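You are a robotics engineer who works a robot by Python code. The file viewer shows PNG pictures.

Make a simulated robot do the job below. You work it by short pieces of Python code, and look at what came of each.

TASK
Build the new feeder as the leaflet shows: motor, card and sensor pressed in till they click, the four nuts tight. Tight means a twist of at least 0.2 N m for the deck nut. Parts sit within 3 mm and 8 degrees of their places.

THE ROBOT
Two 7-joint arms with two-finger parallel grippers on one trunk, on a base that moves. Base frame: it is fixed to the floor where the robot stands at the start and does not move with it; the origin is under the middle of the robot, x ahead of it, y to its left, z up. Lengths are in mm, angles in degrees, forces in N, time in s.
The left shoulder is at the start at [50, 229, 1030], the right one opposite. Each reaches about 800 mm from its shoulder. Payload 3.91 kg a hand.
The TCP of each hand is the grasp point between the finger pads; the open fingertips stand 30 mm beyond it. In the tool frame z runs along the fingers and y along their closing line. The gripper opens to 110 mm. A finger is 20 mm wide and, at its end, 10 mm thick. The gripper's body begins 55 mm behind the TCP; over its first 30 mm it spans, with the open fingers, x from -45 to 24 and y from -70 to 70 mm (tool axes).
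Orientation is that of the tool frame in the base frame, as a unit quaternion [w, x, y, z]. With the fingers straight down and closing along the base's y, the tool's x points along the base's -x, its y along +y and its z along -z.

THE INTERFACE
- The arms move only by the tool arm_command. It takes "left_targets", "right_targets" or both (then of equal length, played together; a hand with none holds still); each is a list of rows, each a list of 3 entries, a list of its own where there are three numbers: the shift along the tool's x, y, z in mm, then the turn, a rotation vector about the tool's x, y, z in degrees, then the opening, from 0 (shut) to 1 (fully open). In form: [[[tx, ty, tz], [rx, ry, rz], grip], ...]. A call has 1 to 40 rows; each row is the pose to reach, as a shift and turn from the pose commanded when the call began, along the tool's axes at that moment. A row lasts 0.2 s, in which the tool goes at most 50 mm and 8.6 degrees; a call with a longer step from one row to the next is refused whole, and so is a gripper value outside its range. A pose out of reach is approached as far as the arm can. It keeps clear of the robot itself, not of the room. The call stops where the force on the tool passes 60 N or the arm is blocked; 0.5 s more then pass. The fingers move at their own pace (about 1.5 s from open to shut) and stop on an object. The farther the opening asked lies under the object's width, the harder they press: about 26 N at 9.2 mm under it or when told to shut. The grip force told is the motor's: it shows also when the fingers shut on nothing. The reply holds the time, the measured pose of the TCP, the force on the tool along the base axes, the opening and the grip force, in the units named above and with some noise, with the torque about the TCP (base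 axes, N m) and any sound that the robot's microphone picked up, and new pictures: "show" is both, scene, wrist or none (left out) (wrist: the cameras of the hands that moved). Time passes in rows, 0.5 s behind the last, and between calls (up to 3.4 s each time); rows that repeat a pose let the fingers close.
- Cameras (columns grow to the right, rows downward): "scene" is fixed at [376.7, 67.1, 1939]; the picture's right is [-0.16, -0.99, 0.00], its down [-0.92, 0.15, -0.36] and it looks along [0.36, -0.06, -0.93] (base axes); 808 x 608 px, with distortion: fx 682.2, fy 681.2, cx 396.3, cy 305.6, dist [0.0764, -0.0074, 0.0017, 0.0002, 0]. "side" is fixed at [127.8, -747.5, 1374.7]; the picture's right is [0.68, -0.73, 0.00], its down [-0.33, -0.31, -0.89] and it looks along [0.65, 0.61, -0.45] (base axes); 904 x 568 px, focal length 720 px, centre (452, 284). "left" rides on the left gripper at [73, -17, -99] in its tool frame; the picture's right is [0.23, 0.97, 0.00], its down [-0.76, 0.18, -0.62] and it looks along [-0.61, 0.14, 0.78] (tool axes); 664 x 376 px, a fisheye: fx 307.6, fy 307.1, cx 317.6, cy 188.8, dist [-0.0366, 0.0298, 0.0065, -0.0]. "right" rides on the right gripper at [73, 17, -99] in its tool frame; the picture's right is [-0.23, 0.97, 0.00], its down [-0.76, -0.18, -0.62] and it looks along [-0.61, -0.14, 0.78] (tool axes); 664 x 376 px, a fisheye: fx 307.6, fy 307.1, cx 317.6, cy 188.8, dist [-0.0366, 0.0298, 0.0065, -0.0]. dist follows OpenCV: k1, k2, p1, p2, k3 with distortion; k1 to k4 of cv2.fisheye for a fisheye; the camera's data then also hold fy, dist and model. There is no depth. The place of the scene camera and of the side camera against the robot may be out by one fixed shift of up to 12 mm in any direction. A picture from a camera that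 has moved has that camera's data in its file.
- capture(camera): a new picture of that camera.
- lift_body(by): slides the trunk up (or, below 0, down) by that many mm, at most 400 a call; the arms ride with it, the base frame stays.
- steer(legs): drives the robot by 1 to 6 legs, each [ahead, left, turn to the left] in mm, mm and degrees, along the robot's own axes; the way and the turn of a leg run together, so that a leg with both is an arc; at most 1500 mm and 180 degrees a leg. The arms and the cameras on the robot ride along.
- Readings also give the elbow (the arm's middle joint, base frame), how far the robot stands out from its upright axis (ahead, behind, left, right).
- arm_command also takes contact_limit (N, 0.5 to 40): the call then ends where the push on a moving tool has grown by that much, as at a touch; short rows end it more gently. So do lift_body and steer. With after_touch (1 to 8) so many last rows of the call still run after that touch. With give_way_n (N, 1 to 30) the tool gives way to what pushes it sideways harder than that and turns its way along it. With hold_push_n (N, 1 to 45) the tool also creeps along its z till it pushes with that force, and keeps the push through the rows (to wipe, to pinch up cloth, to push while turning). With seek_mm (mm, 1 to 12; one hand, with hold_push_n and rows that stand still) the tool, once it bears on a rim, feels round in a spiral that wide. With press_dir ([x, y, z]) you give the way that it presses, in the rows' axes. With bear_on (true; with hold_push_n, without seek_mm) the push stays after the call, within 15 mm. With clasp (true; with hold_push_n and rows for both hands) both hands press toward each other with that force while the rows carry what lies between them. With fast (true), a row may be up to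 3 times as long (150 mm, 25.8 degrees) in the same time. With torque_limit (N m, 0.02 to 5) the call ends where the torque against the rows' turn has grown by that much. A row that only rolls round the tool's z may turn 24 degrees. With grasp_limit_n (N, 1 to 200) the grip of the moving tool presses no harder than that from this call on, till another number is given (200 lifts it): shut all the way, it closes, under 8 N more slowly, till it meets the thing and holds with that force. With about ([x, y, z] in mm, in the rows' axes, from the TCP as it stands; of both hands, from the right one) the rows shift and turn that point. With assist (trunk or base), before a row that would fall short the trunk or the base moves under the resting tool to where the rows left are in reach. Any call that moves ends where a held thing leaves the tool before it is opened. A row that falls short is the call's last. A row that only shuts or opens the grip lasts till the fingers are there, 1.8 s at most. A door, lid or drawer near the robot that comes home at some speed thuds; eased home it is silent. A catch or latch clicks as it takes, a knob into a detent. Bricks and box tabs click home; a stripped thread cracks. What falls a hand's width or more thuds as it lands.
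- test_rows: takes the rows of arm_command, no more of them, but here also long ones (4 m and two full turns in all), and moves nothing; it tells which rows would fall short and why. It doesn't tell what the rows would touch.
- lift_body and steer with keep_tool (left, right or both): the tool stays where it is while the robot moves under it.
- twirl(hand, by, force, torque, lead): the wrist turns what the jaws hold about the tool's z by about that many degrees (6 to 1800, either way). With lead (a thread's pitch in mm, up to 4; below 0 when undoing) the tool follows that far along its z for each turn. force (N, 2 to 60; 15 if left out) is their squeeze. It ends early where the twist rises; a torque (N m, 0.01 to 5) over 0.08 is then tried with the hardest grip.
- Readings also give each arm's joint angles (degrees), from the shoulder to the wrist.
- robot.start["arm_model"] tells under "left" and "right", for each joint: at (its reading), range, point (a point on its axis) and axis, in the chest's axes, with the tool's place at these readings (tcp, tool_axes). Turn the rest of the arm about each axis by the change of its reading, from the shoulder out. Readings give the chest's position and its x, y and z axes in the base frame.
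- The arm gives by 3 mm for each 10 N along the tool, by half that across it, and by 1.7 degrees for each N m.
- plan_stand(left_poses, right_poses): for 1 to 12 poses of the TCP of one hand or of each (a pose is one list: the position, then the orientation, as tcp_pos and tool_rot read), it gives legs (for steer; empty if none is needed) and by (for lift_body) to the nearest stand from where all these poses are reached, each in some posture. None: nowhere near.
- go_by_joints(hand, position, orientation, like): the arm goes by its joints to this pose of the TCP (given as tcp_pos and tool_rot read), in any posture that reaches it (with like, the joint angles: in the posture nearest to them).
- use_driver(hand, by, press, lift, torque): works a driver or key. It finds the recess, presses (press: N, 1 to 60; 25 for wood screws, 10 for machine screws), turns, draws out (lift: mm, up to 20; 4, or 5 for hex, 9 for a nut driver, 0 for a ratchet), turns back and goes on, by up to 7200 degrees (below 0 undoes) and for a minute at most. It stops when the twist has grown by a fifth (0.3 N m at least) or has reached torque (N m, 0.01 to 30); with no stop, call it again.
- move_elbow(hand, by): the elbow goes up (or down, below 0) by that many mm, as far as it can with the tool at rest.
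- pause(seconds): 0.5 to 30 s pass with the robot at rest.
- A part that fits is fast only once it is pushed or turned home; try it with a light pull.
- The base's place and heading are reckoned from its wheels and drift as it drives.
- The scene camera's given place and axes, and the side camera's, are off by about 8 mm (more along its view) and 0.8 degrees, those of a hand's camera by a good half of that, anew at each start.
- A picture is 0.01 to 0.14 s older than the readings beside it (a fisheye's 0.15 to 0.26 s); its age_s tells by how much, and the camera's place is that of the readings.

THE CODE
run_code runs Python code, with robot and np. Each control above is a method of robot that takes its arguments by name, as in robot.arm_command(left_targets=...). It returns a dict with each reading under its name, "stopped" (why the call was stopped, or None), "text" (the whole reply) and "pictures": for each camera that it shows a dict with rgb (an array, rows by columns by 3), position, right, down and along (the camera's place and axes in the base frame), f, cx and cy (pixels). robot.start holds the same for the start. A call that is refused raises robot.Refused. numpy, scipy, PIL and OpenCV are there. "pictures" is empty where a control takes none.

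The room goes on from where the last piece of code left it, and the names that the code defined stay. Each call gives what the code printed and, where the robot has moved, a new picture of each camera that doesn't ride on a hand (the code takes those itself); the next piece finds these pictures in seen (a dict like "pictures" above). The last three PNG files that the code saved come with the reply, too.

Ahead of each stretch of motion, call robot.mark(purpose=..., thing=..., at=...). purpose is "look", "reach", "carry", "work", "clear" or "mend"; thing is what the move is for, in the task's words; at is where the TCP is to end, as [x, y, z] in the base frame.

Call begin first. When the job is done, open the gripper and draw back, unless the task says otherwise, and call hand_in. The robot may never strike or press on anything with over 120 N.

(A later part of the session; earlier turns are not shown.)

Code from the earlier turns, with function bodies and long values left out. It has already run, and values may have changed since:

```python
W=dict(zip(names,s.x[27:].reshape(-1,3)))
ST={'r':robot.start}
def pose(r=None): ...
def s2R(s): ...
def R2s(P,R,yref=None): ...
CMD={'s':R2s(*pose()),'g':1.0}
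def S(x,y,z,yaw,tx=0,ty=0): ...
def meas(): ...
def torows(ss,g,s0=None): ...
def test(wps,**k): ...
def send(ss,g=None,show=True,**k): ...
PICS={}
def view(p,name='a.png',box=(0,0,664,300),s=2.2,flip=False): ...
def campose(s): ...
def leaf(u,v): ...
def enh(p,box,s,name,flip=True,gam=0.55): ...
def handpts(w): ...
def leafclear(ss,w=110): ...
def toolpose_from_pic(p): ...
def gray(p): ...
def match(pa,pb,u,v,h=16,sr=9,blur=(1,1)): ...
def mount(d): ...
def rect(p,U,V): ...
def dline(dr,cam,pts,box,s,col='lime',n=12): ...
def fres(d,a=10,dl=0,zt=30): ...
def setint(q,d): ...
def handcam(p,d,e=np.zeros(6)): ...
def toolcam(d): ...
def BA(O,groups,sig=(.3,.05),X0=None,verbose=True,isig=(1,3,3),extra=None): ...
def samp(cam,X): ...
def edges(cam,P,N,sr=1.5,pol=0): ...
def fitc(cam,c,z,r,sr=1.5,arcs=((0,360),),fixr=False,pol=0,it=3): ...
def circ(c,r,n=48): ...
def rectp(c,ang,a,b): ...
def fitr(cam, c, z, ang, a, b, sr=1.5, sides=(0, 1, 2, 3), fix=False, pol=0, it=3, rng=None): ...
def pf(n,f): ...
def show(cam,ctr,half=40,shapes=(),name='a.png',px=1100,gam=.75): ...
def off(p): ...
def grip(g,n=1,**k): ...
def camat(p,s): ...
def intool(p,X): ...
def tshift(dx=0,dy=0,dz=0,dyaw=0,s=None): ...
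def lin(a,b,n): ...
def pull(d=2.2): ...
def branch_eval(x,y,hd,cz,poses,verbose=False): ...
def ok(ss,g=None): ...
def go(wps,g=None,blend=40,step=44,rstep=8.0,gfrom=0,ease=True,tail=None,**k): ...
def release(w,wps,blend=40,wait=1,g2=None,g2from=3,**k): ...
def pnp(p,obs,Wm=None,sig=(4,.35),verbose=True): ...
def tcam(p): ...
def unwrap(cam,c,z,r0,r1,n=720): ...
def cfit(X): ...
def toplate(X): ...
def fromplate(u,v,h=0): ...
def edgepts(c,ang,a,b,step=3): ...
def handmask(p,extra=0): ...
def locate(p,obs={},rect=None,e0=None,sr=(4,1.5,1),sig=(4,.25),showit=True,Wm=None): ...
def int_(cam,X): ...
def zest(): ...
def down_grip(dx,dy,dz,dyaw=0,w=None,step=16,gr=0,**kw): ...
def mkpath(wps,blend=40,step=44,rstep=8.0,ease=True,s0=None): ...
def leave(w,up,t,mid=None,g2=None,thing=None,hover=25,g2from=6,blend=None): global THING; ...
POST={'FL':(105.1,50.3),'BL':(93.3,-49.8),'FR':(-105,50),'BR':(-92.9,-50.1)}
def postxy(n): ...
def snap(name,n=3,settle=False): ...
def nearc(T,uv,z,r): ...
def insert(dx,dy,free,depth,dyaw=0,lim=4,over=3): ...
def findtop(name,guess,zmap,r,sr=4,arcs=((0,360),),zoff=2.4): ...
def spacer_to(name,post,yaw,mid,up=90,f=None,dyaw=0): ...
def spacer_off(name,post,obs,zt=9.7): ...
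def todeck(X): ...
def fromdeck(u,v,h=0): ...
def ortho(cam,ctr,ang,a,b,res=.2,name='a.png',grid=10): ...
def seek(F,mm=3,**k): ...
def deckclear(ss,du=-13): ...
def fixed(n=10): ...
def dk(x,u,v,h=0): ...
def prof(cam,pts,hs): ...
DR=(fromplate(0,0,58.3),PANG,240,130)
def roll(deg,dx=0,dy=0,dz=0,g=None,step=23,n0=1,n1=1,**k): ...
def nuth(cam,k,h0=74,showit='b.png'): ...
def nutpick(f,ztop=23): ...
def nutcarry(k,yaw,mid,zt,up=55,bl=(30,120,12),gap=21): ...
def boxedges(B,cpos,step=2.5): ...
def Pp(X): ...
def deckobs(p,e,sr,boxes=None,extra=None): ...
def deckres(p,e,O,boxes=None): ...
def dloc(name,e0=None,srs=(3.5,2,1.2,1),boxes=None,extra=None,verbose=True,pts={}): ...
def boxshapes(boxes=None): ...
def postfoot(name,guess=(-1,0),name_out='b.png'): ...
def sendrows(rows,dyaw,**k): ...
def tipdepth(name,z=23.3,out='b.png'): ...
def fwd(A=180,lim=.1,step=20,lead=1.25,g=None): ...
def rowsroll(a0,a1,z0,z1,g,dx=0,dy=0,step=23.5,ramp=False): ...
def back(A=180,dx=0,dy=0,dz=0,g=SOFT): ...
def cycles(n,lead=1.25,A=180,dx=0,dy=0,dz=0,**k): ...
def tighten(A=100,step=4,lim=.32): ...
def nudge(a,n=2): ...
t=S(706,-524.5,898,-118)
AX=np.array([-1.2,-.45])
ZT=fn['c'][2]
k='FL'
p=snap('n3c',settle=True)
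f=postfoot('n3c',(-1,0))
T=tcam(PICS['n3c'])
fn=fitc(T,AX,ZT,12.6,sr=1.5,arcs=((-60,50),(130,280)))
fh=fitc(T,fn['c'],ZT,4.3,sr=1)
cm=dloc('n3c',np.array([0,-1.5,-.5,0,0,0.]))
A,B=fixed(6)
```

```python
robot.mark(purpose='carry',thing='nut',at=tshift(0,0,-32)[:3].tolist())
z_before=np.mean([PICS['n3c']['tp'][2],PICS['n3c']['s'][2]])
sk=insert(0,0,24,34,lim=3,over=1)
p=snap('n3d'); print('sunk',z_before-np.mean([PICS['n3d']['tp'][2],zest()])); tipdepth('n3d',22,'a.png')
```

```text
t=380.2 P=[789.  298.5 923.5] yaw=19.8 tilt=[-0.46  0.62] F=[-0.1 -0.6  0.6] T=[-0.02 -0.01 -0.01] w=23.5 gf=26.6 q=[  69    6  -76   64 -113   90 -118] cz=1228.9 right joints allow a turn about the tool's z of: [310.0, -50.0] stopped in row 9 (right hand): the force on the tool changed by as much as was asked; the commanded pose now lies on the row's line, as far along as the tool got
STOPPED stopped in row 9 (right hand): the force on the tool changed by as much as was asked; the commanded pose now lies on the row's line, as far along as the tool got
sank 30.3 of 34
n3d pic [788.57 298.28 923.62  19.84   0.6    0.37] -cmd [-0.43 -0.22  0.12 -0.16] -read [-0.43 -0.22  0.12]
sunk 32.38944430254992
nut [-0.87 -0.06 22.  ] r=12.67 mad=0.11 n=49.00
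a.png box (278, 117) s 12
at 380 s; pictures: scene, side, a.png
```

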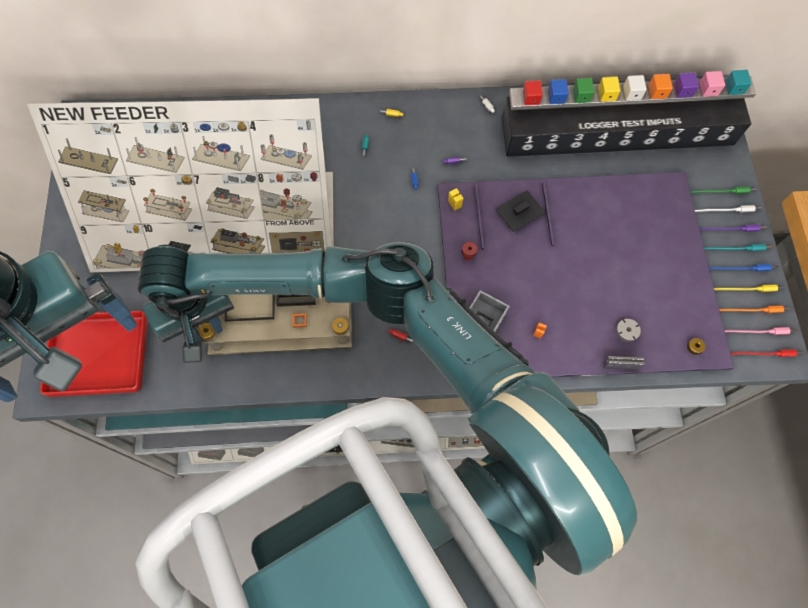

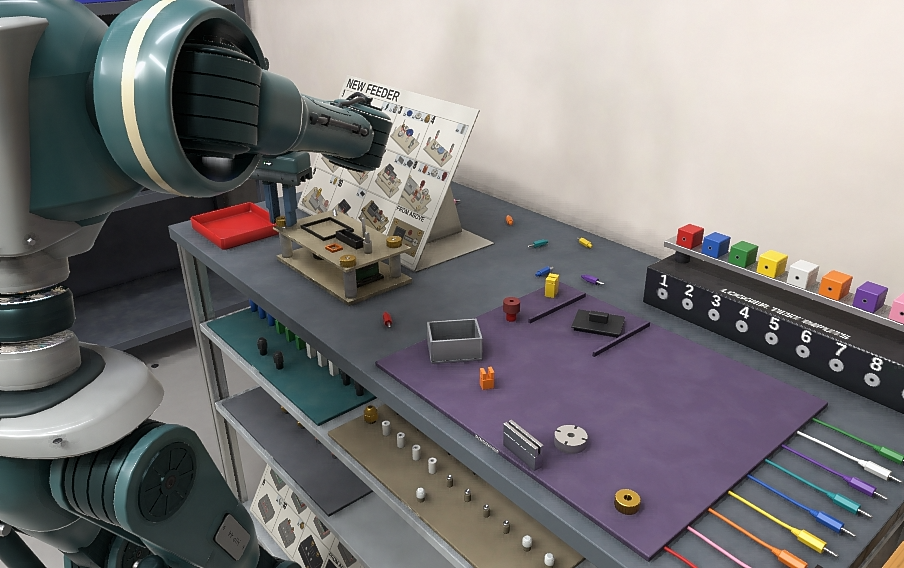

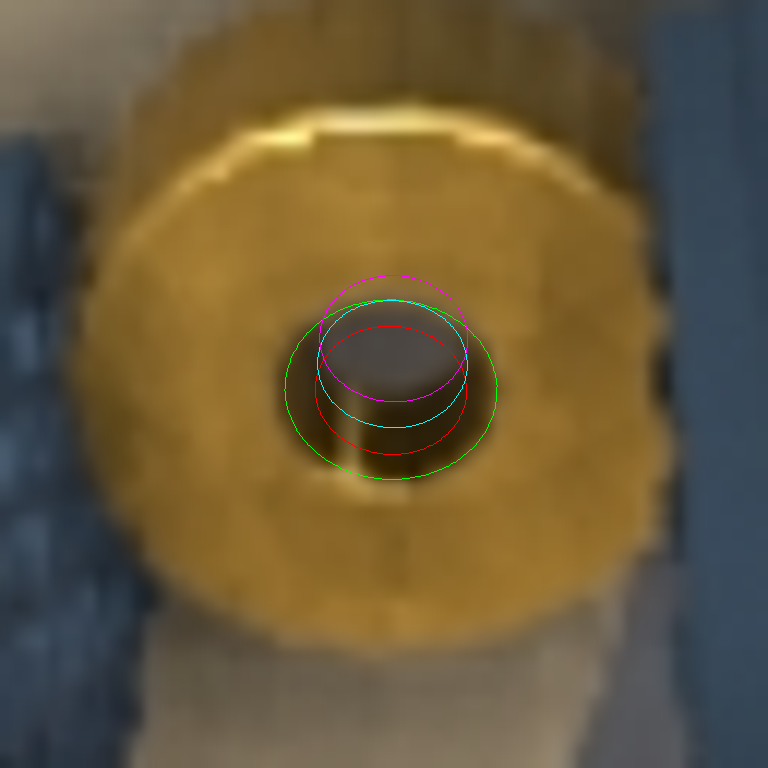

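```python
OPEN=31/110
def recentre(gain=.2):
    F=np.array(ST['r']['right_contact_force']); F[2]=0
    if np.linalg.norm(F)<1.5: return dict(dx=0,dy=0)
    d=(F*gain)@pose()[1]; return dict(dx=float(d[0]),dy=float(d[1]))
robot.mark(purpose='work',thing='nut',at=(CMD['s'][:3]-[0,0,3]).tolist())
r=roll(180,n0=1,n1=0,hold_push_n=4,torque_limit=.2); assert not r['stopped']
r=cycles(2,dz=-3.5,**recentre()); assert not r['stopped']
p=snap('n3e'); tipdepth('n3e',24.5,'a.png')
r=cycles(2,**recentre()); assert not r['stopped']
p=snap('n3f'); tipdepth('n3f',24.5,'b.png')
A,B=fixed(6); show(B,fromplate(*POST[k],70),(30,30),[circ(fromplate(*POST[k],58.3),12.5)],'c.png',px=900)
```

```text
t=382.8 P=[788.8 299.1 922.6] yaw=-160.2 tilt=[-0.4   0.28] F=[0.8 0.3 4.4] T=[-0.05  0.11  0.03] w=22.6 gf=25.5 q=[  60    2  -60   64 -130   98   56] cz=1228.9 right joints allow a turn about the tool's z of: [130.0, -230.0]
t=392.4 P=[789.6 297.6 924.9] yaw=-160.2 tilt=[-0.27  0.19] F=[0.2 0.9 1.4] T=[-0.02  0.05 -0.01] w=23.0 gf=12.8 q=[  60    2  -61   64 -129   98   56] cz=1229.0 right joints allow a turn about the tool's z of: [130.0, -230.0]
n3e pic [ 788.57  296.79  923.06 -160.05    0.17    0.14] -cmd [-1.03 -0.81 -1.84  0.14] -read [-1.03 -0.81 -1.84]
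nut [-0.99 -0.46 24.5 ] r=12.03 mad=0.13 n=52.00
a.png box (278, 115) s 12
t=402.1 P=[789.5 298.5 923.1] yaw=-160.2 tilt=[-0.15  0.21] F=[0.  0.9 1.9] T=[-0.09  0.01  0.05] w=23.0 gf=13.1 q=[  61    3  -62   64 -128   97   57] cz=1228.8 right joints allow a turn about the tool's z of: [130.0, -230.0]
n3f pic [ 787.95  297.01  921.8  -160.11    0.25    0.03] -cmd [-1.55 -1.49 -1.3   0.08] -read [-1.55 -1.49 -1.3 ]
nut [-1.04 -0.5  24.5 ] r=12.12 mad=0.11 n=51.00
b.png box (277, 115) s 12
c.png box (253, 191) s 15
at 402 s; pictures: scene, side, a.png, b.png, c.png
```

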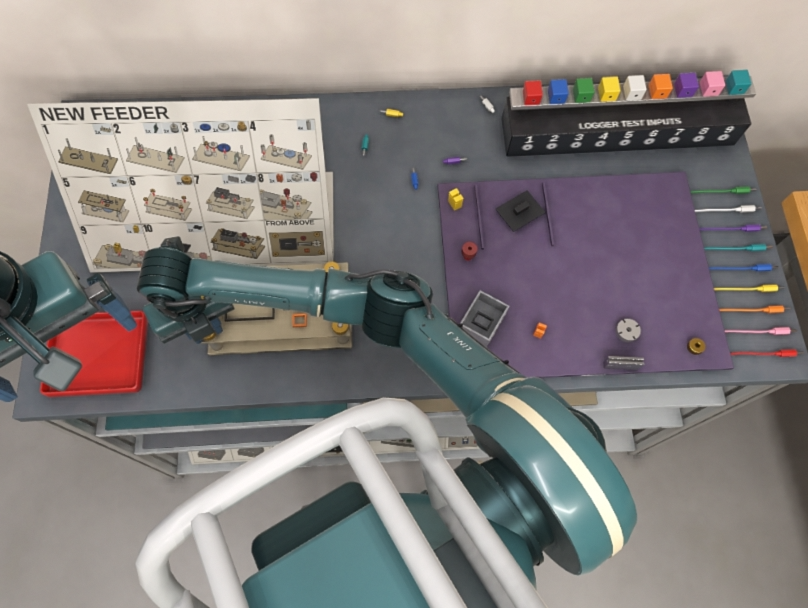

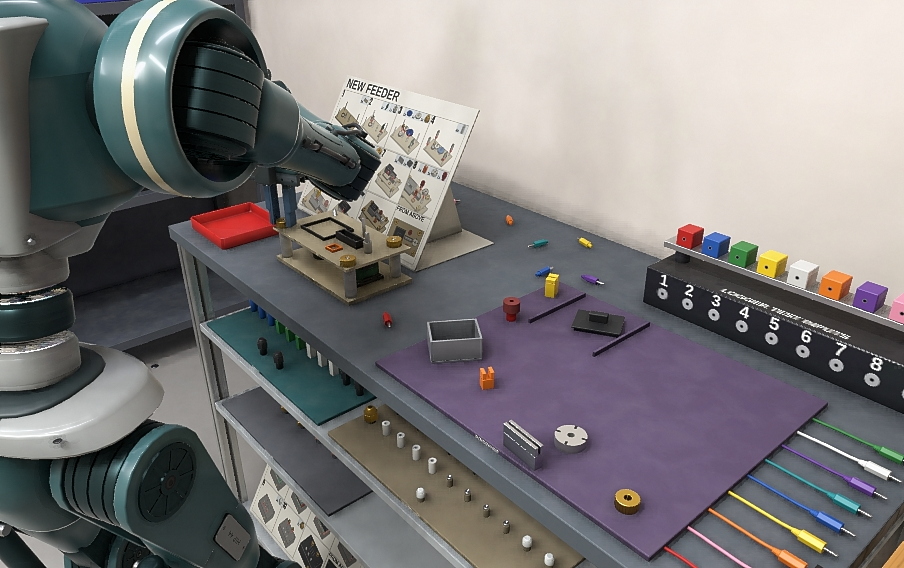

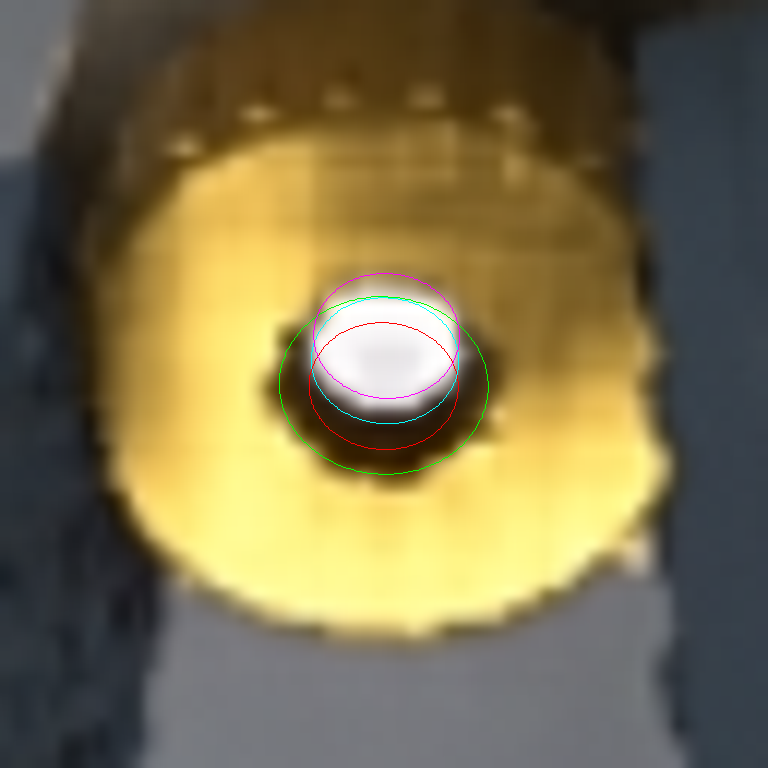

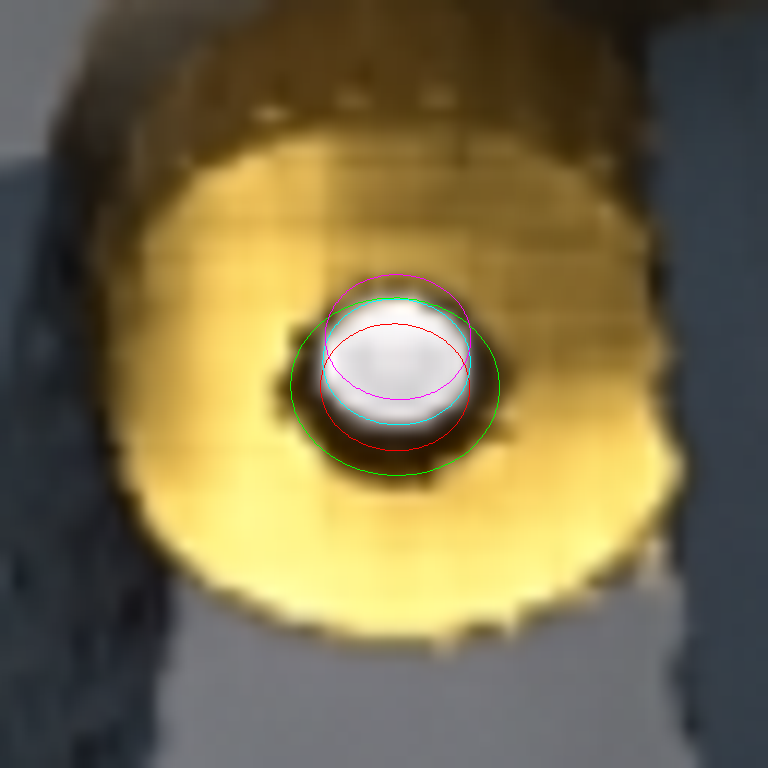

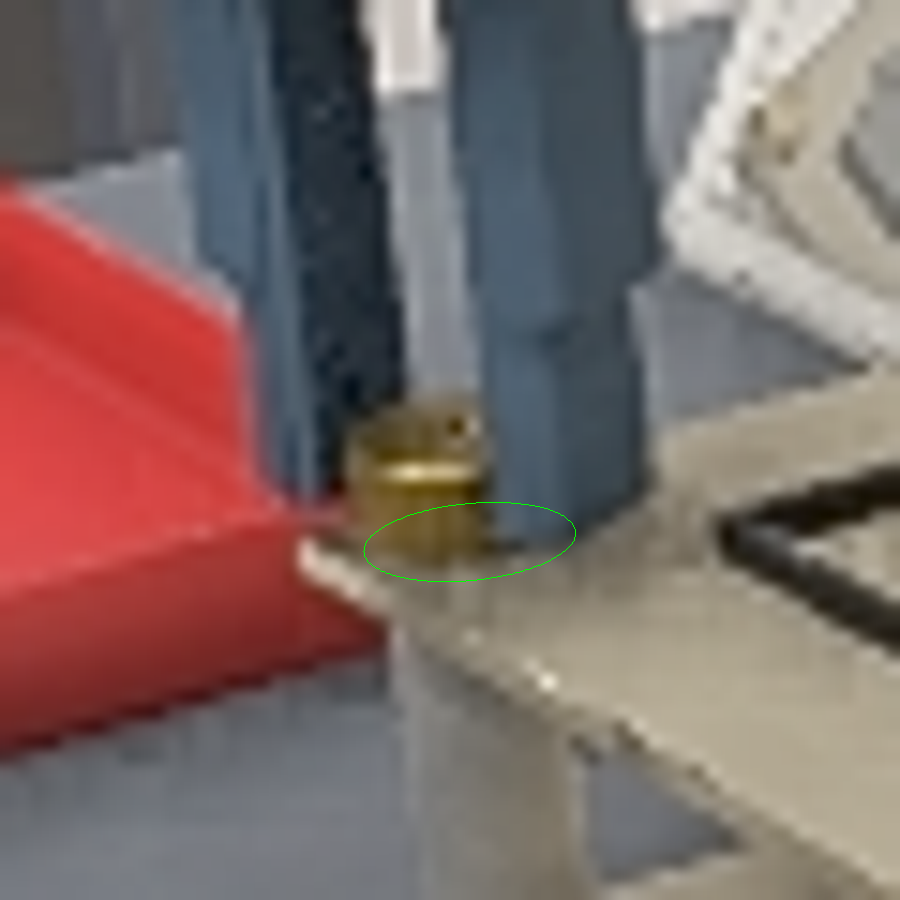

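```python
def finish(maxn=3,A=180):
    for i in range(maxn):
        back(A=A,**recentre()); r=fwd(A=A,step=18,lim=.11)
        if r['stopped']: break
        if r['right_wrist_torque'][2]>.11: break
    else: print('not seated yet'); return None
    return torque_up()
def torque_up(a=9):
    rows=[[[0,0,0],[0,0,0],0]]+[[[0,0,0],[0,0,a*(i+1)/3],0] for i in range(3)]; rows+=[rows[-1]]*2
    y0=CMD['s'][3]; r=sendrows(rows,-a); print('turned',round(y0-CMD['s'][3],1),'Tz',r['right_wrist_torque'][2]); return r
r=cycles(2,**recentre()); assert not r['stopped']
r=finish()
p=snap('n3g'); tipdepth('n3g',24.5,'a.png')
```

```text
t=411.4 P=[789.5 297.9 920.6] yaw=-160.0 tilt=[-0.6   0.13] F=[0.  0.5 0.7] T=[-0.05  0.    0.03] w=23.0 gf=13.2 q=[  61    3  -63   64 -127   97   57] cz=1228.7 right joints allow a turn about the tool's z of: [130.0, -230.0]
t=414.3 P=[789.7 298.1 920.6] yaw=20.1 tilt=[-0.36  0.05] F=[-0.3  0.6  0.3] T=[-0.04  0.    0.06] w=23.0 gf=13.6 q=[  71    6  -81   63 -109   87 -118] cz=1227.2 right joints allow a turn about the tool's z of: [310.0, -50.0]
t=416.8 P=[788.8 298.4 920. ] yaw=-160.2 tilt=[-0.42  0.39] F=[ 0.5  1.4 -0.8] T=[-0.01 -0.02  0.09] w=23.0 gf=12.8 q=[  61    3  -63   63 -127   97   57] cz=1230.1 right joints allow a turn about the tool's z of: [130.0, -230.0]
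turned 180
t=419.7 P=[788.6 298.2 919.9] yaw=20.4 tilt=[-0.38  0.16] F=[ 0.  -0.5  0.4] T=[-0.04 -0.01  0.03] w=23.0 gf=13.2 q=[  72    6  -83   63 -108   86 -118] cz=1228.8 right joints allow a turn about the tool's z of: [310.0, -50.0]
t=420.6 P=[788.3 298.2 919.8] yaw=5.0 tilt=[-0.35  0.1 ] F=[-1.2  0.3 -0.2] T=[ 0.07 -0.01 -0.06] w=22.7 gf=13.3 q=[  71    6  -81   63 -110   88 -103] cz=1229.2 right joints allow a turn about the tool's z of: [290.0, -70.0] stopped in row 3 (right hand): the torque grew by the amount asked; the commanded pose is now the measured one
turned 15
t=422.2 P=[788.4 298.3 919.8] yaw=-3.6 tilt=[-0.45  0.24] F=[ 0.3 -0.5 -1.1] T=[-0.01  0.02  0.23] w=22.5 gf=25.3 q=[  70    6  -80   63 -110   88  -94] cz=1229.2 right joints allow a turn about the tool's z of: [280.0, -80.0]
turned 8.6 Tz 0.23
n3g pic [789.29 297.4  919.5   -3.57   0.15   0.36] -cmd [ 0.89 -0.9  -0.3  -0.02] -read [ 0.89 -0.9  -0.3 ]
nut [-2.3 -0.5 24.5] r=12.87 mad=0.08 n=45.00
a.png box (278, 117) s 12
at 422 s; pictures: scene, side, a.png
```

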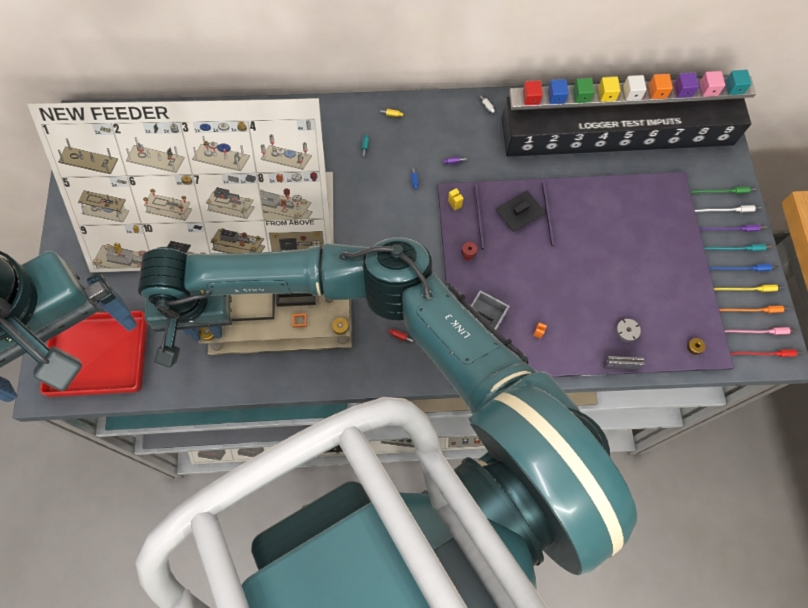

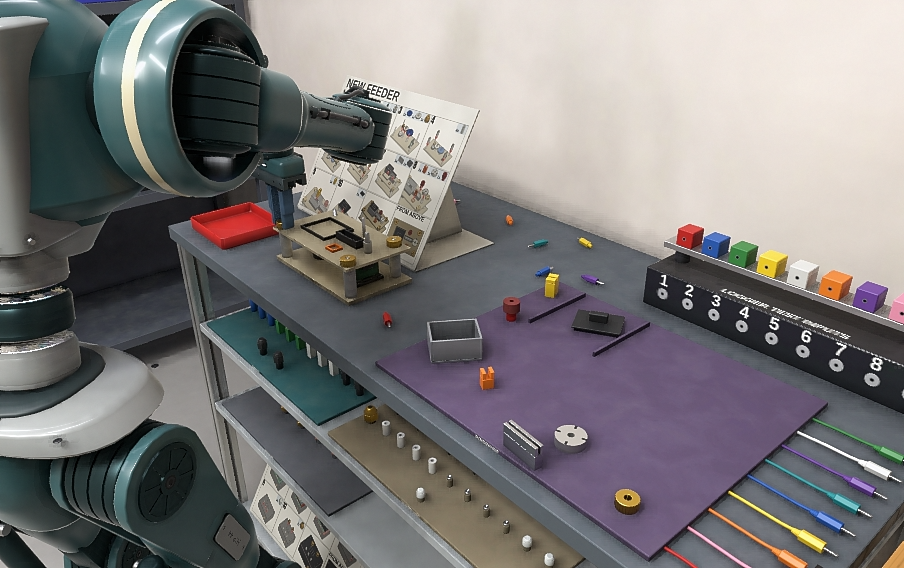

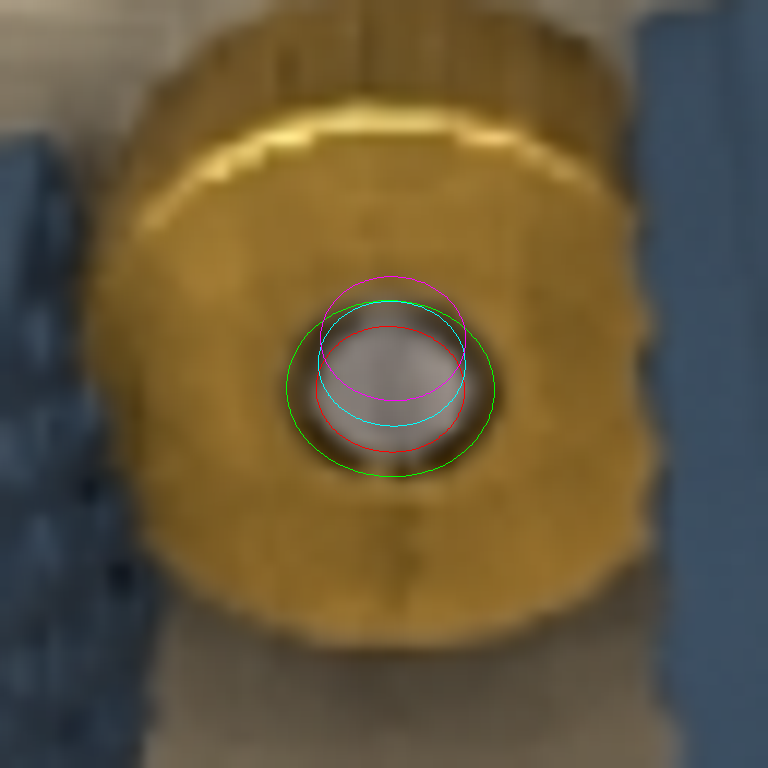

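```python
r=nudge(8,3)
```

```text
t=423.3 P=[788.1 298.5 919.8] yaw=-11.7 tilt=[-0.33  0.15] F=[ 0.1 -0.1  0.4] T=[ 0.06 -0.03  0.36] w=22.6 gf=25.4 q=[  70    6  -80   64 -111   88  -86] cz=1229.2 right joints allow a turn about the tool's z of: [280.0, -80.0]
turned 8.2 Tz 0.36 ['left_mean force', 'right_mean force']
at 423 s; pictures: scene, side
```

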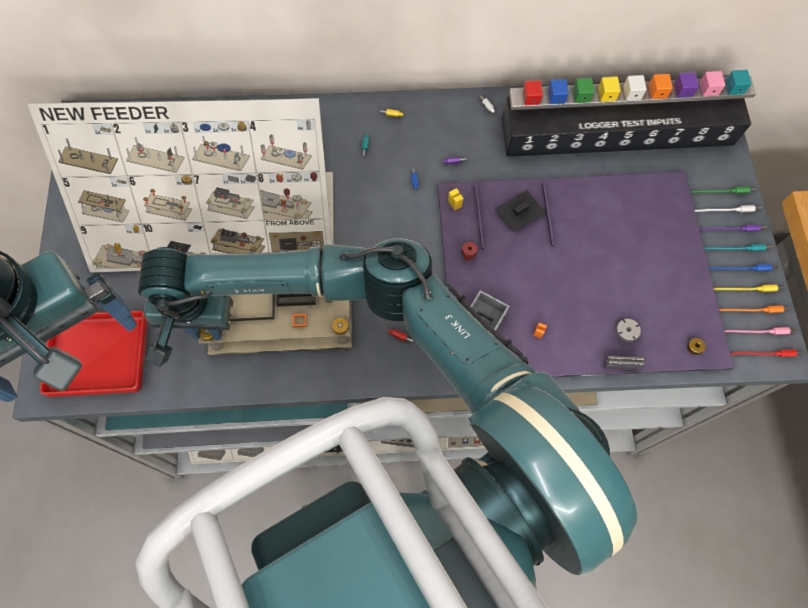

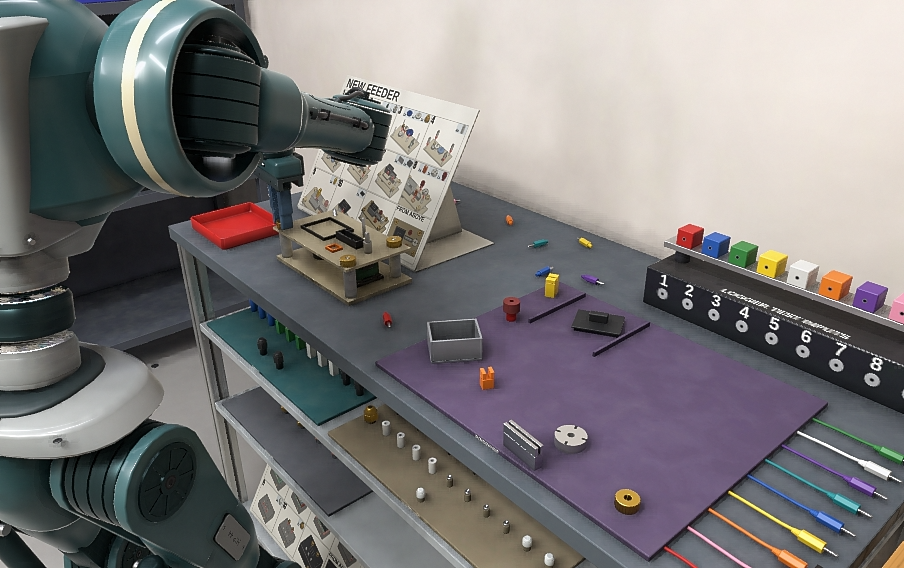

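```python
CMD['s'][4:]=0; CMD['s'][3]=-12; THING='nut'
t=S(654.5,-489.5,896,-120)
c=CMD['s']; robot.mark(purpose='clear',thing='nut',at=(c[:3]+[0,0,48]).tolist()); 
wp=[c+[0,0,48,0,0,0],S(770,60,970,-45),S(760,-250,945,-90),t+[0,0,25,0,0,0],t]; bl=[22,100,120,25]
ok(mkpath(wp,bl))
robot.mark(purpose='reach',thing='nut',at=t[:3].tolist())
r=release(33,wp,blend=bl)
f=findtop('n4a',W['nut3'],835,12.5); view(PICS['n4a'],'a.png')
```

```text
t=429.1 P=[ 654.7 -489.3  894.7] yaw=-120.1 tilt=[-0.31  0.08] F=[ 0.4 -0.3  0. ] T=[0.01 0.   0.01] w=32.8 gf=0.1 q=[  54  122 -110   93  -66   41  -77] cz=1230.0 right joints allow a turn about the tool's z of: [340.0, -100.0]
n4a pic [ 654.09 -490.12  895.24 -120.14    0.18    0.23] -cmd [-0.41 -0.62 -0.76 -0.14] -read [-0.71 -0.92  0.44]
n4a [ 1.89  1.96 58.48] r=12.40 mad=0.08 n=70.00
b.png box (269, 66) s 8
at 430 s; pictures: scene, side, b.png, a.png
```

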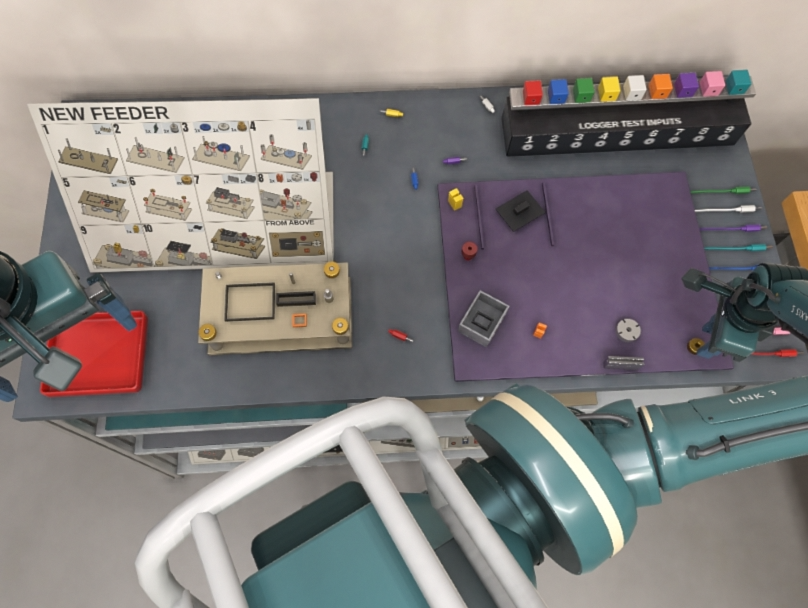

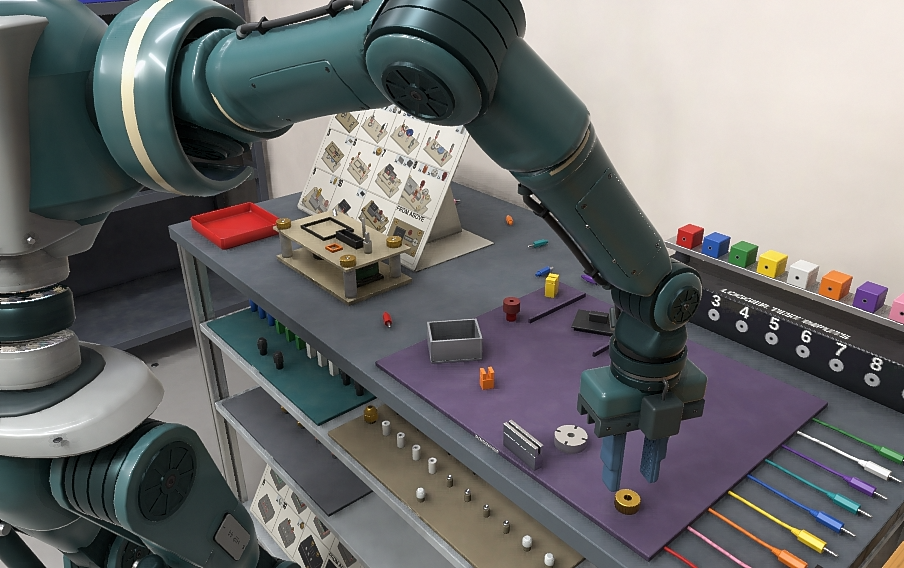

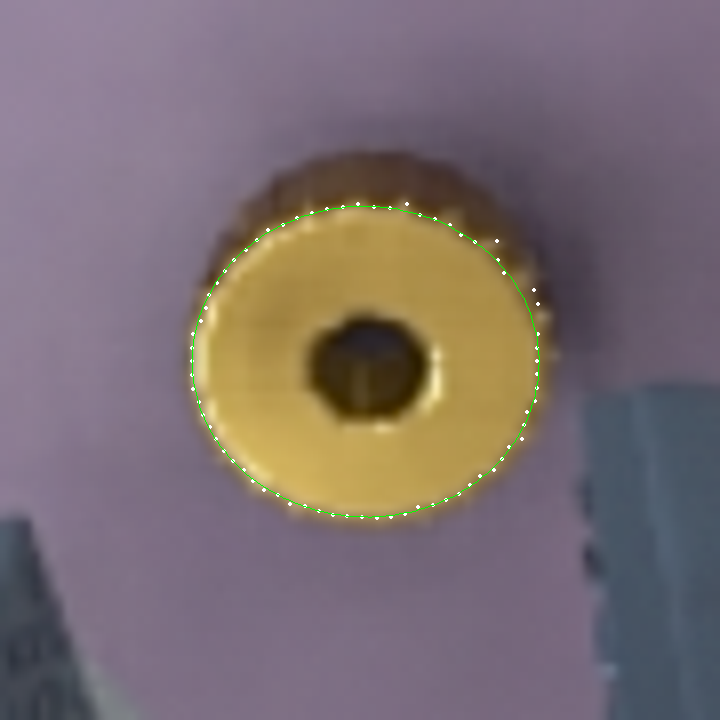

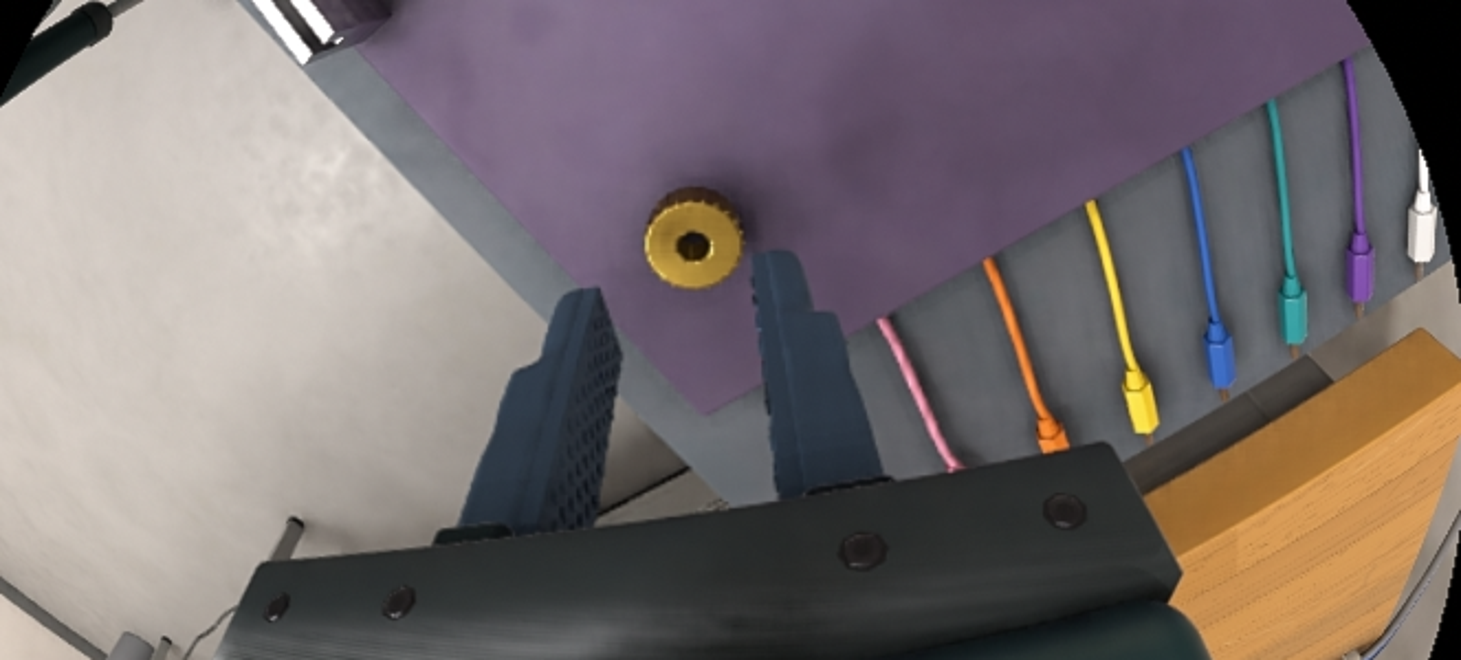

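```python
fn=nutpick(f,24.5); ZT=fn['c'][2]
assert 20<ST['r']['right_grip_width']<26
k='BL'
r=nutcarry(k,8,[S(770,-230,955,-70),S(840,100,976,-15)],ZT,bl=(30,150,100,12),gap=22)
p=snap('n4c',settle=True); view(p,'a.png')
f=postfoot('n4c',(-1,0))
T=tcam(PICS['n4c']); fn=fitc(T,AX,ZT,12.6,sr=1.5,arcs=((-60,50),(130,280))); pf('nut',fn); fh=fitc(T,fn['c'],ZT,4.3,sr=1); pf('hole',fh)
try:
    c2=locate(PICS['n4c'],rect=DR); print(int_(c2,fromplate(*POST[k],58.3)))
except Exception as ex: print(ex)
A,B=fixed(6); show(B,fromplate(*POST[k],80),(30,30),[circ(fromplate(*POST[k],69.6+22),12.5),circ(fromplate(*POST[k],69.6),3)],'c.png',px=900)
```

```text
t=431.7 P=[ 656.5 -487.3  862.2] yaw=-120.1 tilt=[-0.37  0.18] F=[-0.4 -0.1 -0.6] T=[-0.05 -0.01 -0.03] w=22.5 gf=26.1 q=[  56  116 -116   90  -65   36  -77] cz=1230.0 right joints allow a turn about the tool's z of: [340.0, -100.0]
nb pic [ 656.36 -487.61  861.56 -120.06    0.11    0.19] -cmd [-1.77  0.42 -0.46 -0.06] -read [-0.14 -0.31 -0.64]
hole [-1.77 -0.48 24.28] r=4.18 mad=0.09 n=72.00
nut [-1.52 -0.63 24.28] r=12.35 mad=0.09 n=47.00
t=436.7 P=[889.2 274.  955.8] yaw=7.8 tilt=[-0.24  0.1 ] F=[-0.4 -0.4 -0.7] T=[-0.01 -0.01 -0.02] w=22.5 gf=26.3 q=[  76    4  -75   42 -109   89 -125] cz=1227.6 right joints allow a turn about the tool's z of: [300.0, -40.0]
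n4c pic [887.49 273.59 954.76   7.61   0.18   0.24] -cmd [ 0.23 -1.07 -0.42 -0.39] -read [-1.81 -0.21 -0.94]
foot [ 0.2   1.05 70.05] r=4.50 mad=0.06 n=28.00
b.png box (289, 81) s 14
nut [-1.5  -0.39 24.28] r=12.65 mad=0.12 n=45.00
hole [-1.66 -0.39 24.28] r=4.21 mad=0.08 n=60.00
e [ 0.03 -2.73 -1.68 -0.04  0.14 -0.01] +- [0.5  0.27 0.68 0.19 0.14 0.11] edges 103 mad 0.12 pts []
tool in map [887.52 270.86 953.08   7.6    0.13   0.39]
[-0.83  1.4  70.22]
c.png box (304, 174) s 15
at 437 s; pictures: scene, side, a.png, b.png, c.png
```

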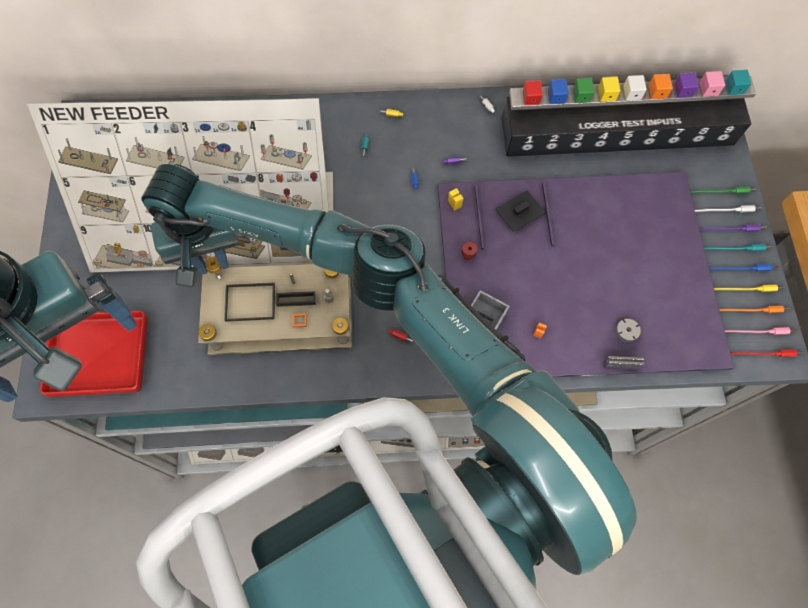

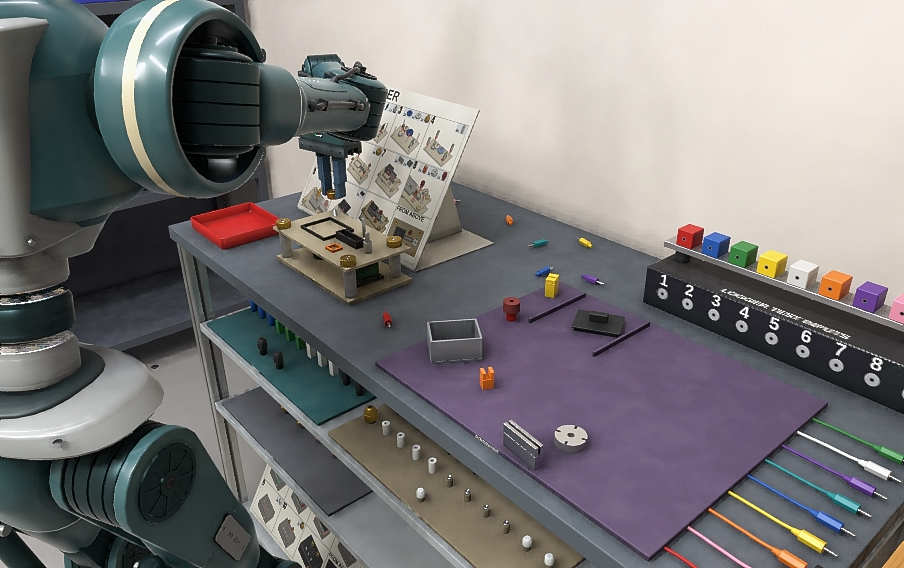

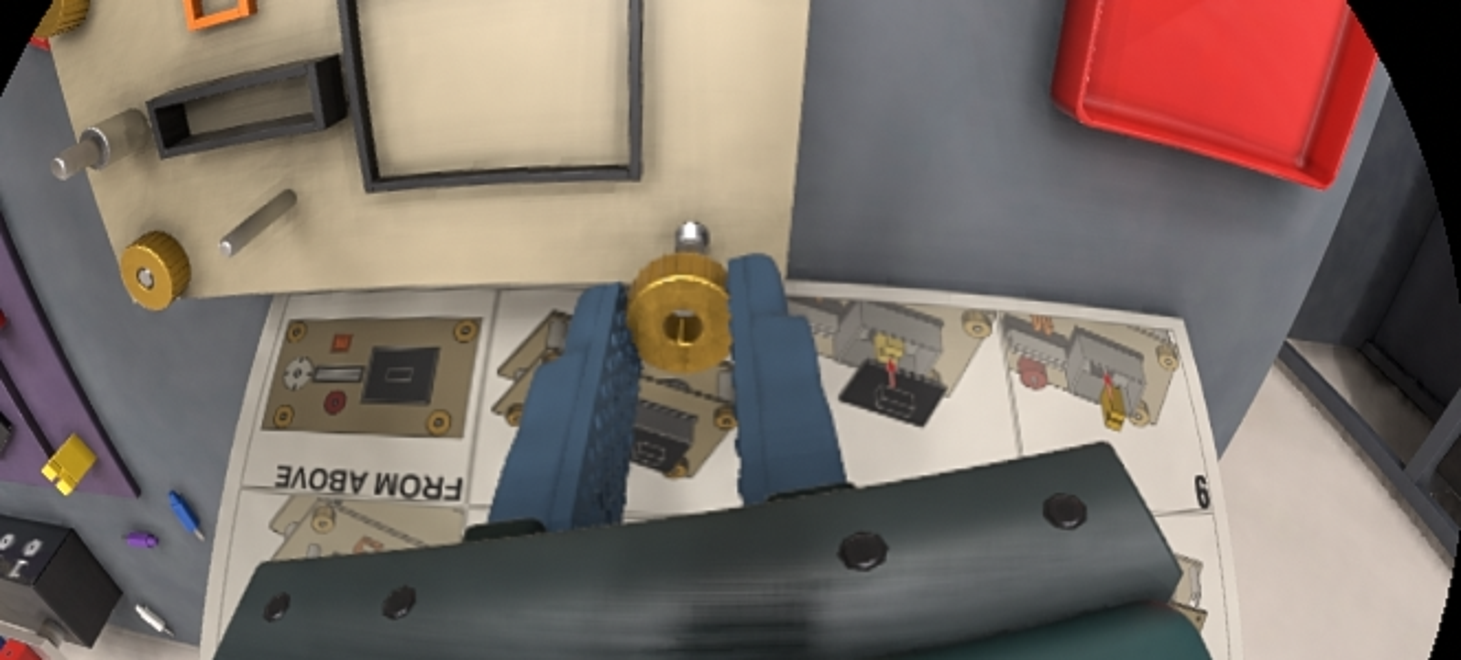

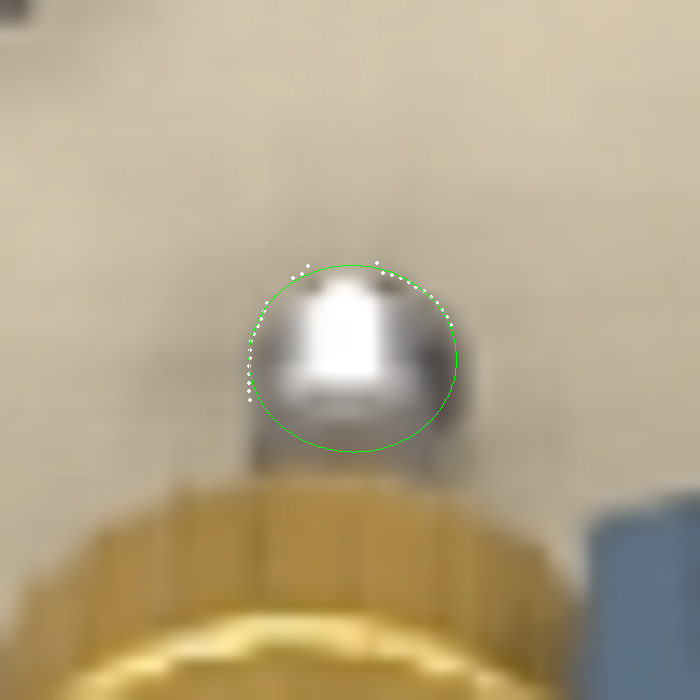

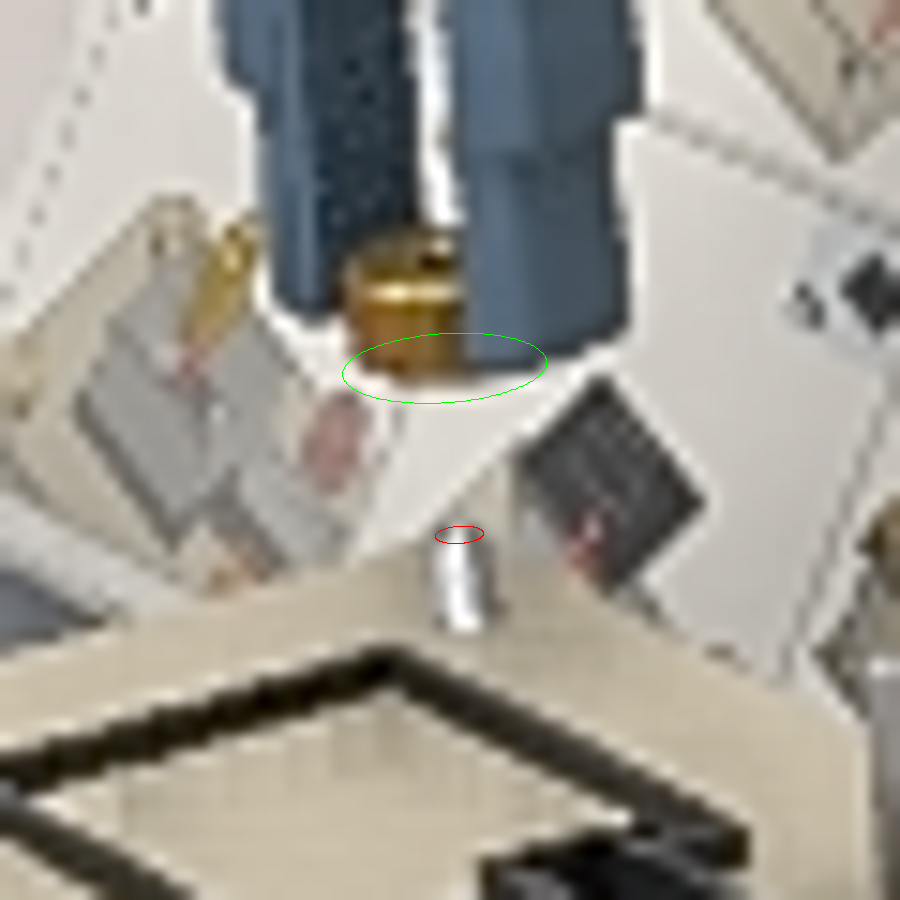

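```python
robot.mark(purpose='carry',thing='nut',at=tshift(1,1.6,-30)[:3].tolist())
sk=insert(1.0,1.6,22,32,lim=3,over=1)
p=snap('n4d'); tipdepth('n4d',24.3,'a.png')
A,B=fixed(6); show(B,fromplate(*POST[k],70),(25,25),[circ(fromplate(*POST[k],58.3),12.5)],'c.png',px=900)
```

```text
t=439.6 P=[887.2 275.4 925.9] yaw=7.8 tilt=[-0.24  0.1 ] F=[ 0.9 -0.2 -0.2] T=[-0.07 -0.04 -0.02] w=22.5 gf=25.9 q=[  74    3  -76   39 -110   86 -126] cz=1227.6 right joints allow a turn about the tool's z of: [300.0, -40.0] stopped in row 9 (right hand): the force on the tool changed by as much as was asked; the commanded pose now lies on the row's line, as far along as the tool got
STOPPED stopped in row 9 (right hand): the force on the tool changed by as much as was asked; the commanded pose now lies on the row's line, as far along as the tool got
sank 29.3 of 32
n4d pic [885.89 274.44 925.09   7.66   0.11   0.3 ] -cmd [-1.31 -0.96 -0.81 -0.34] -read [-1.31 -0.96 -0.81]
nut [-1.41 -0.39 24.3 ] r=12.68 mad=0.08 n=45.00
a.png box (278, 116) s 12
c.png box (309, 184) s 18
at 440 s; pictures: scene, side, a.png, c.png
```

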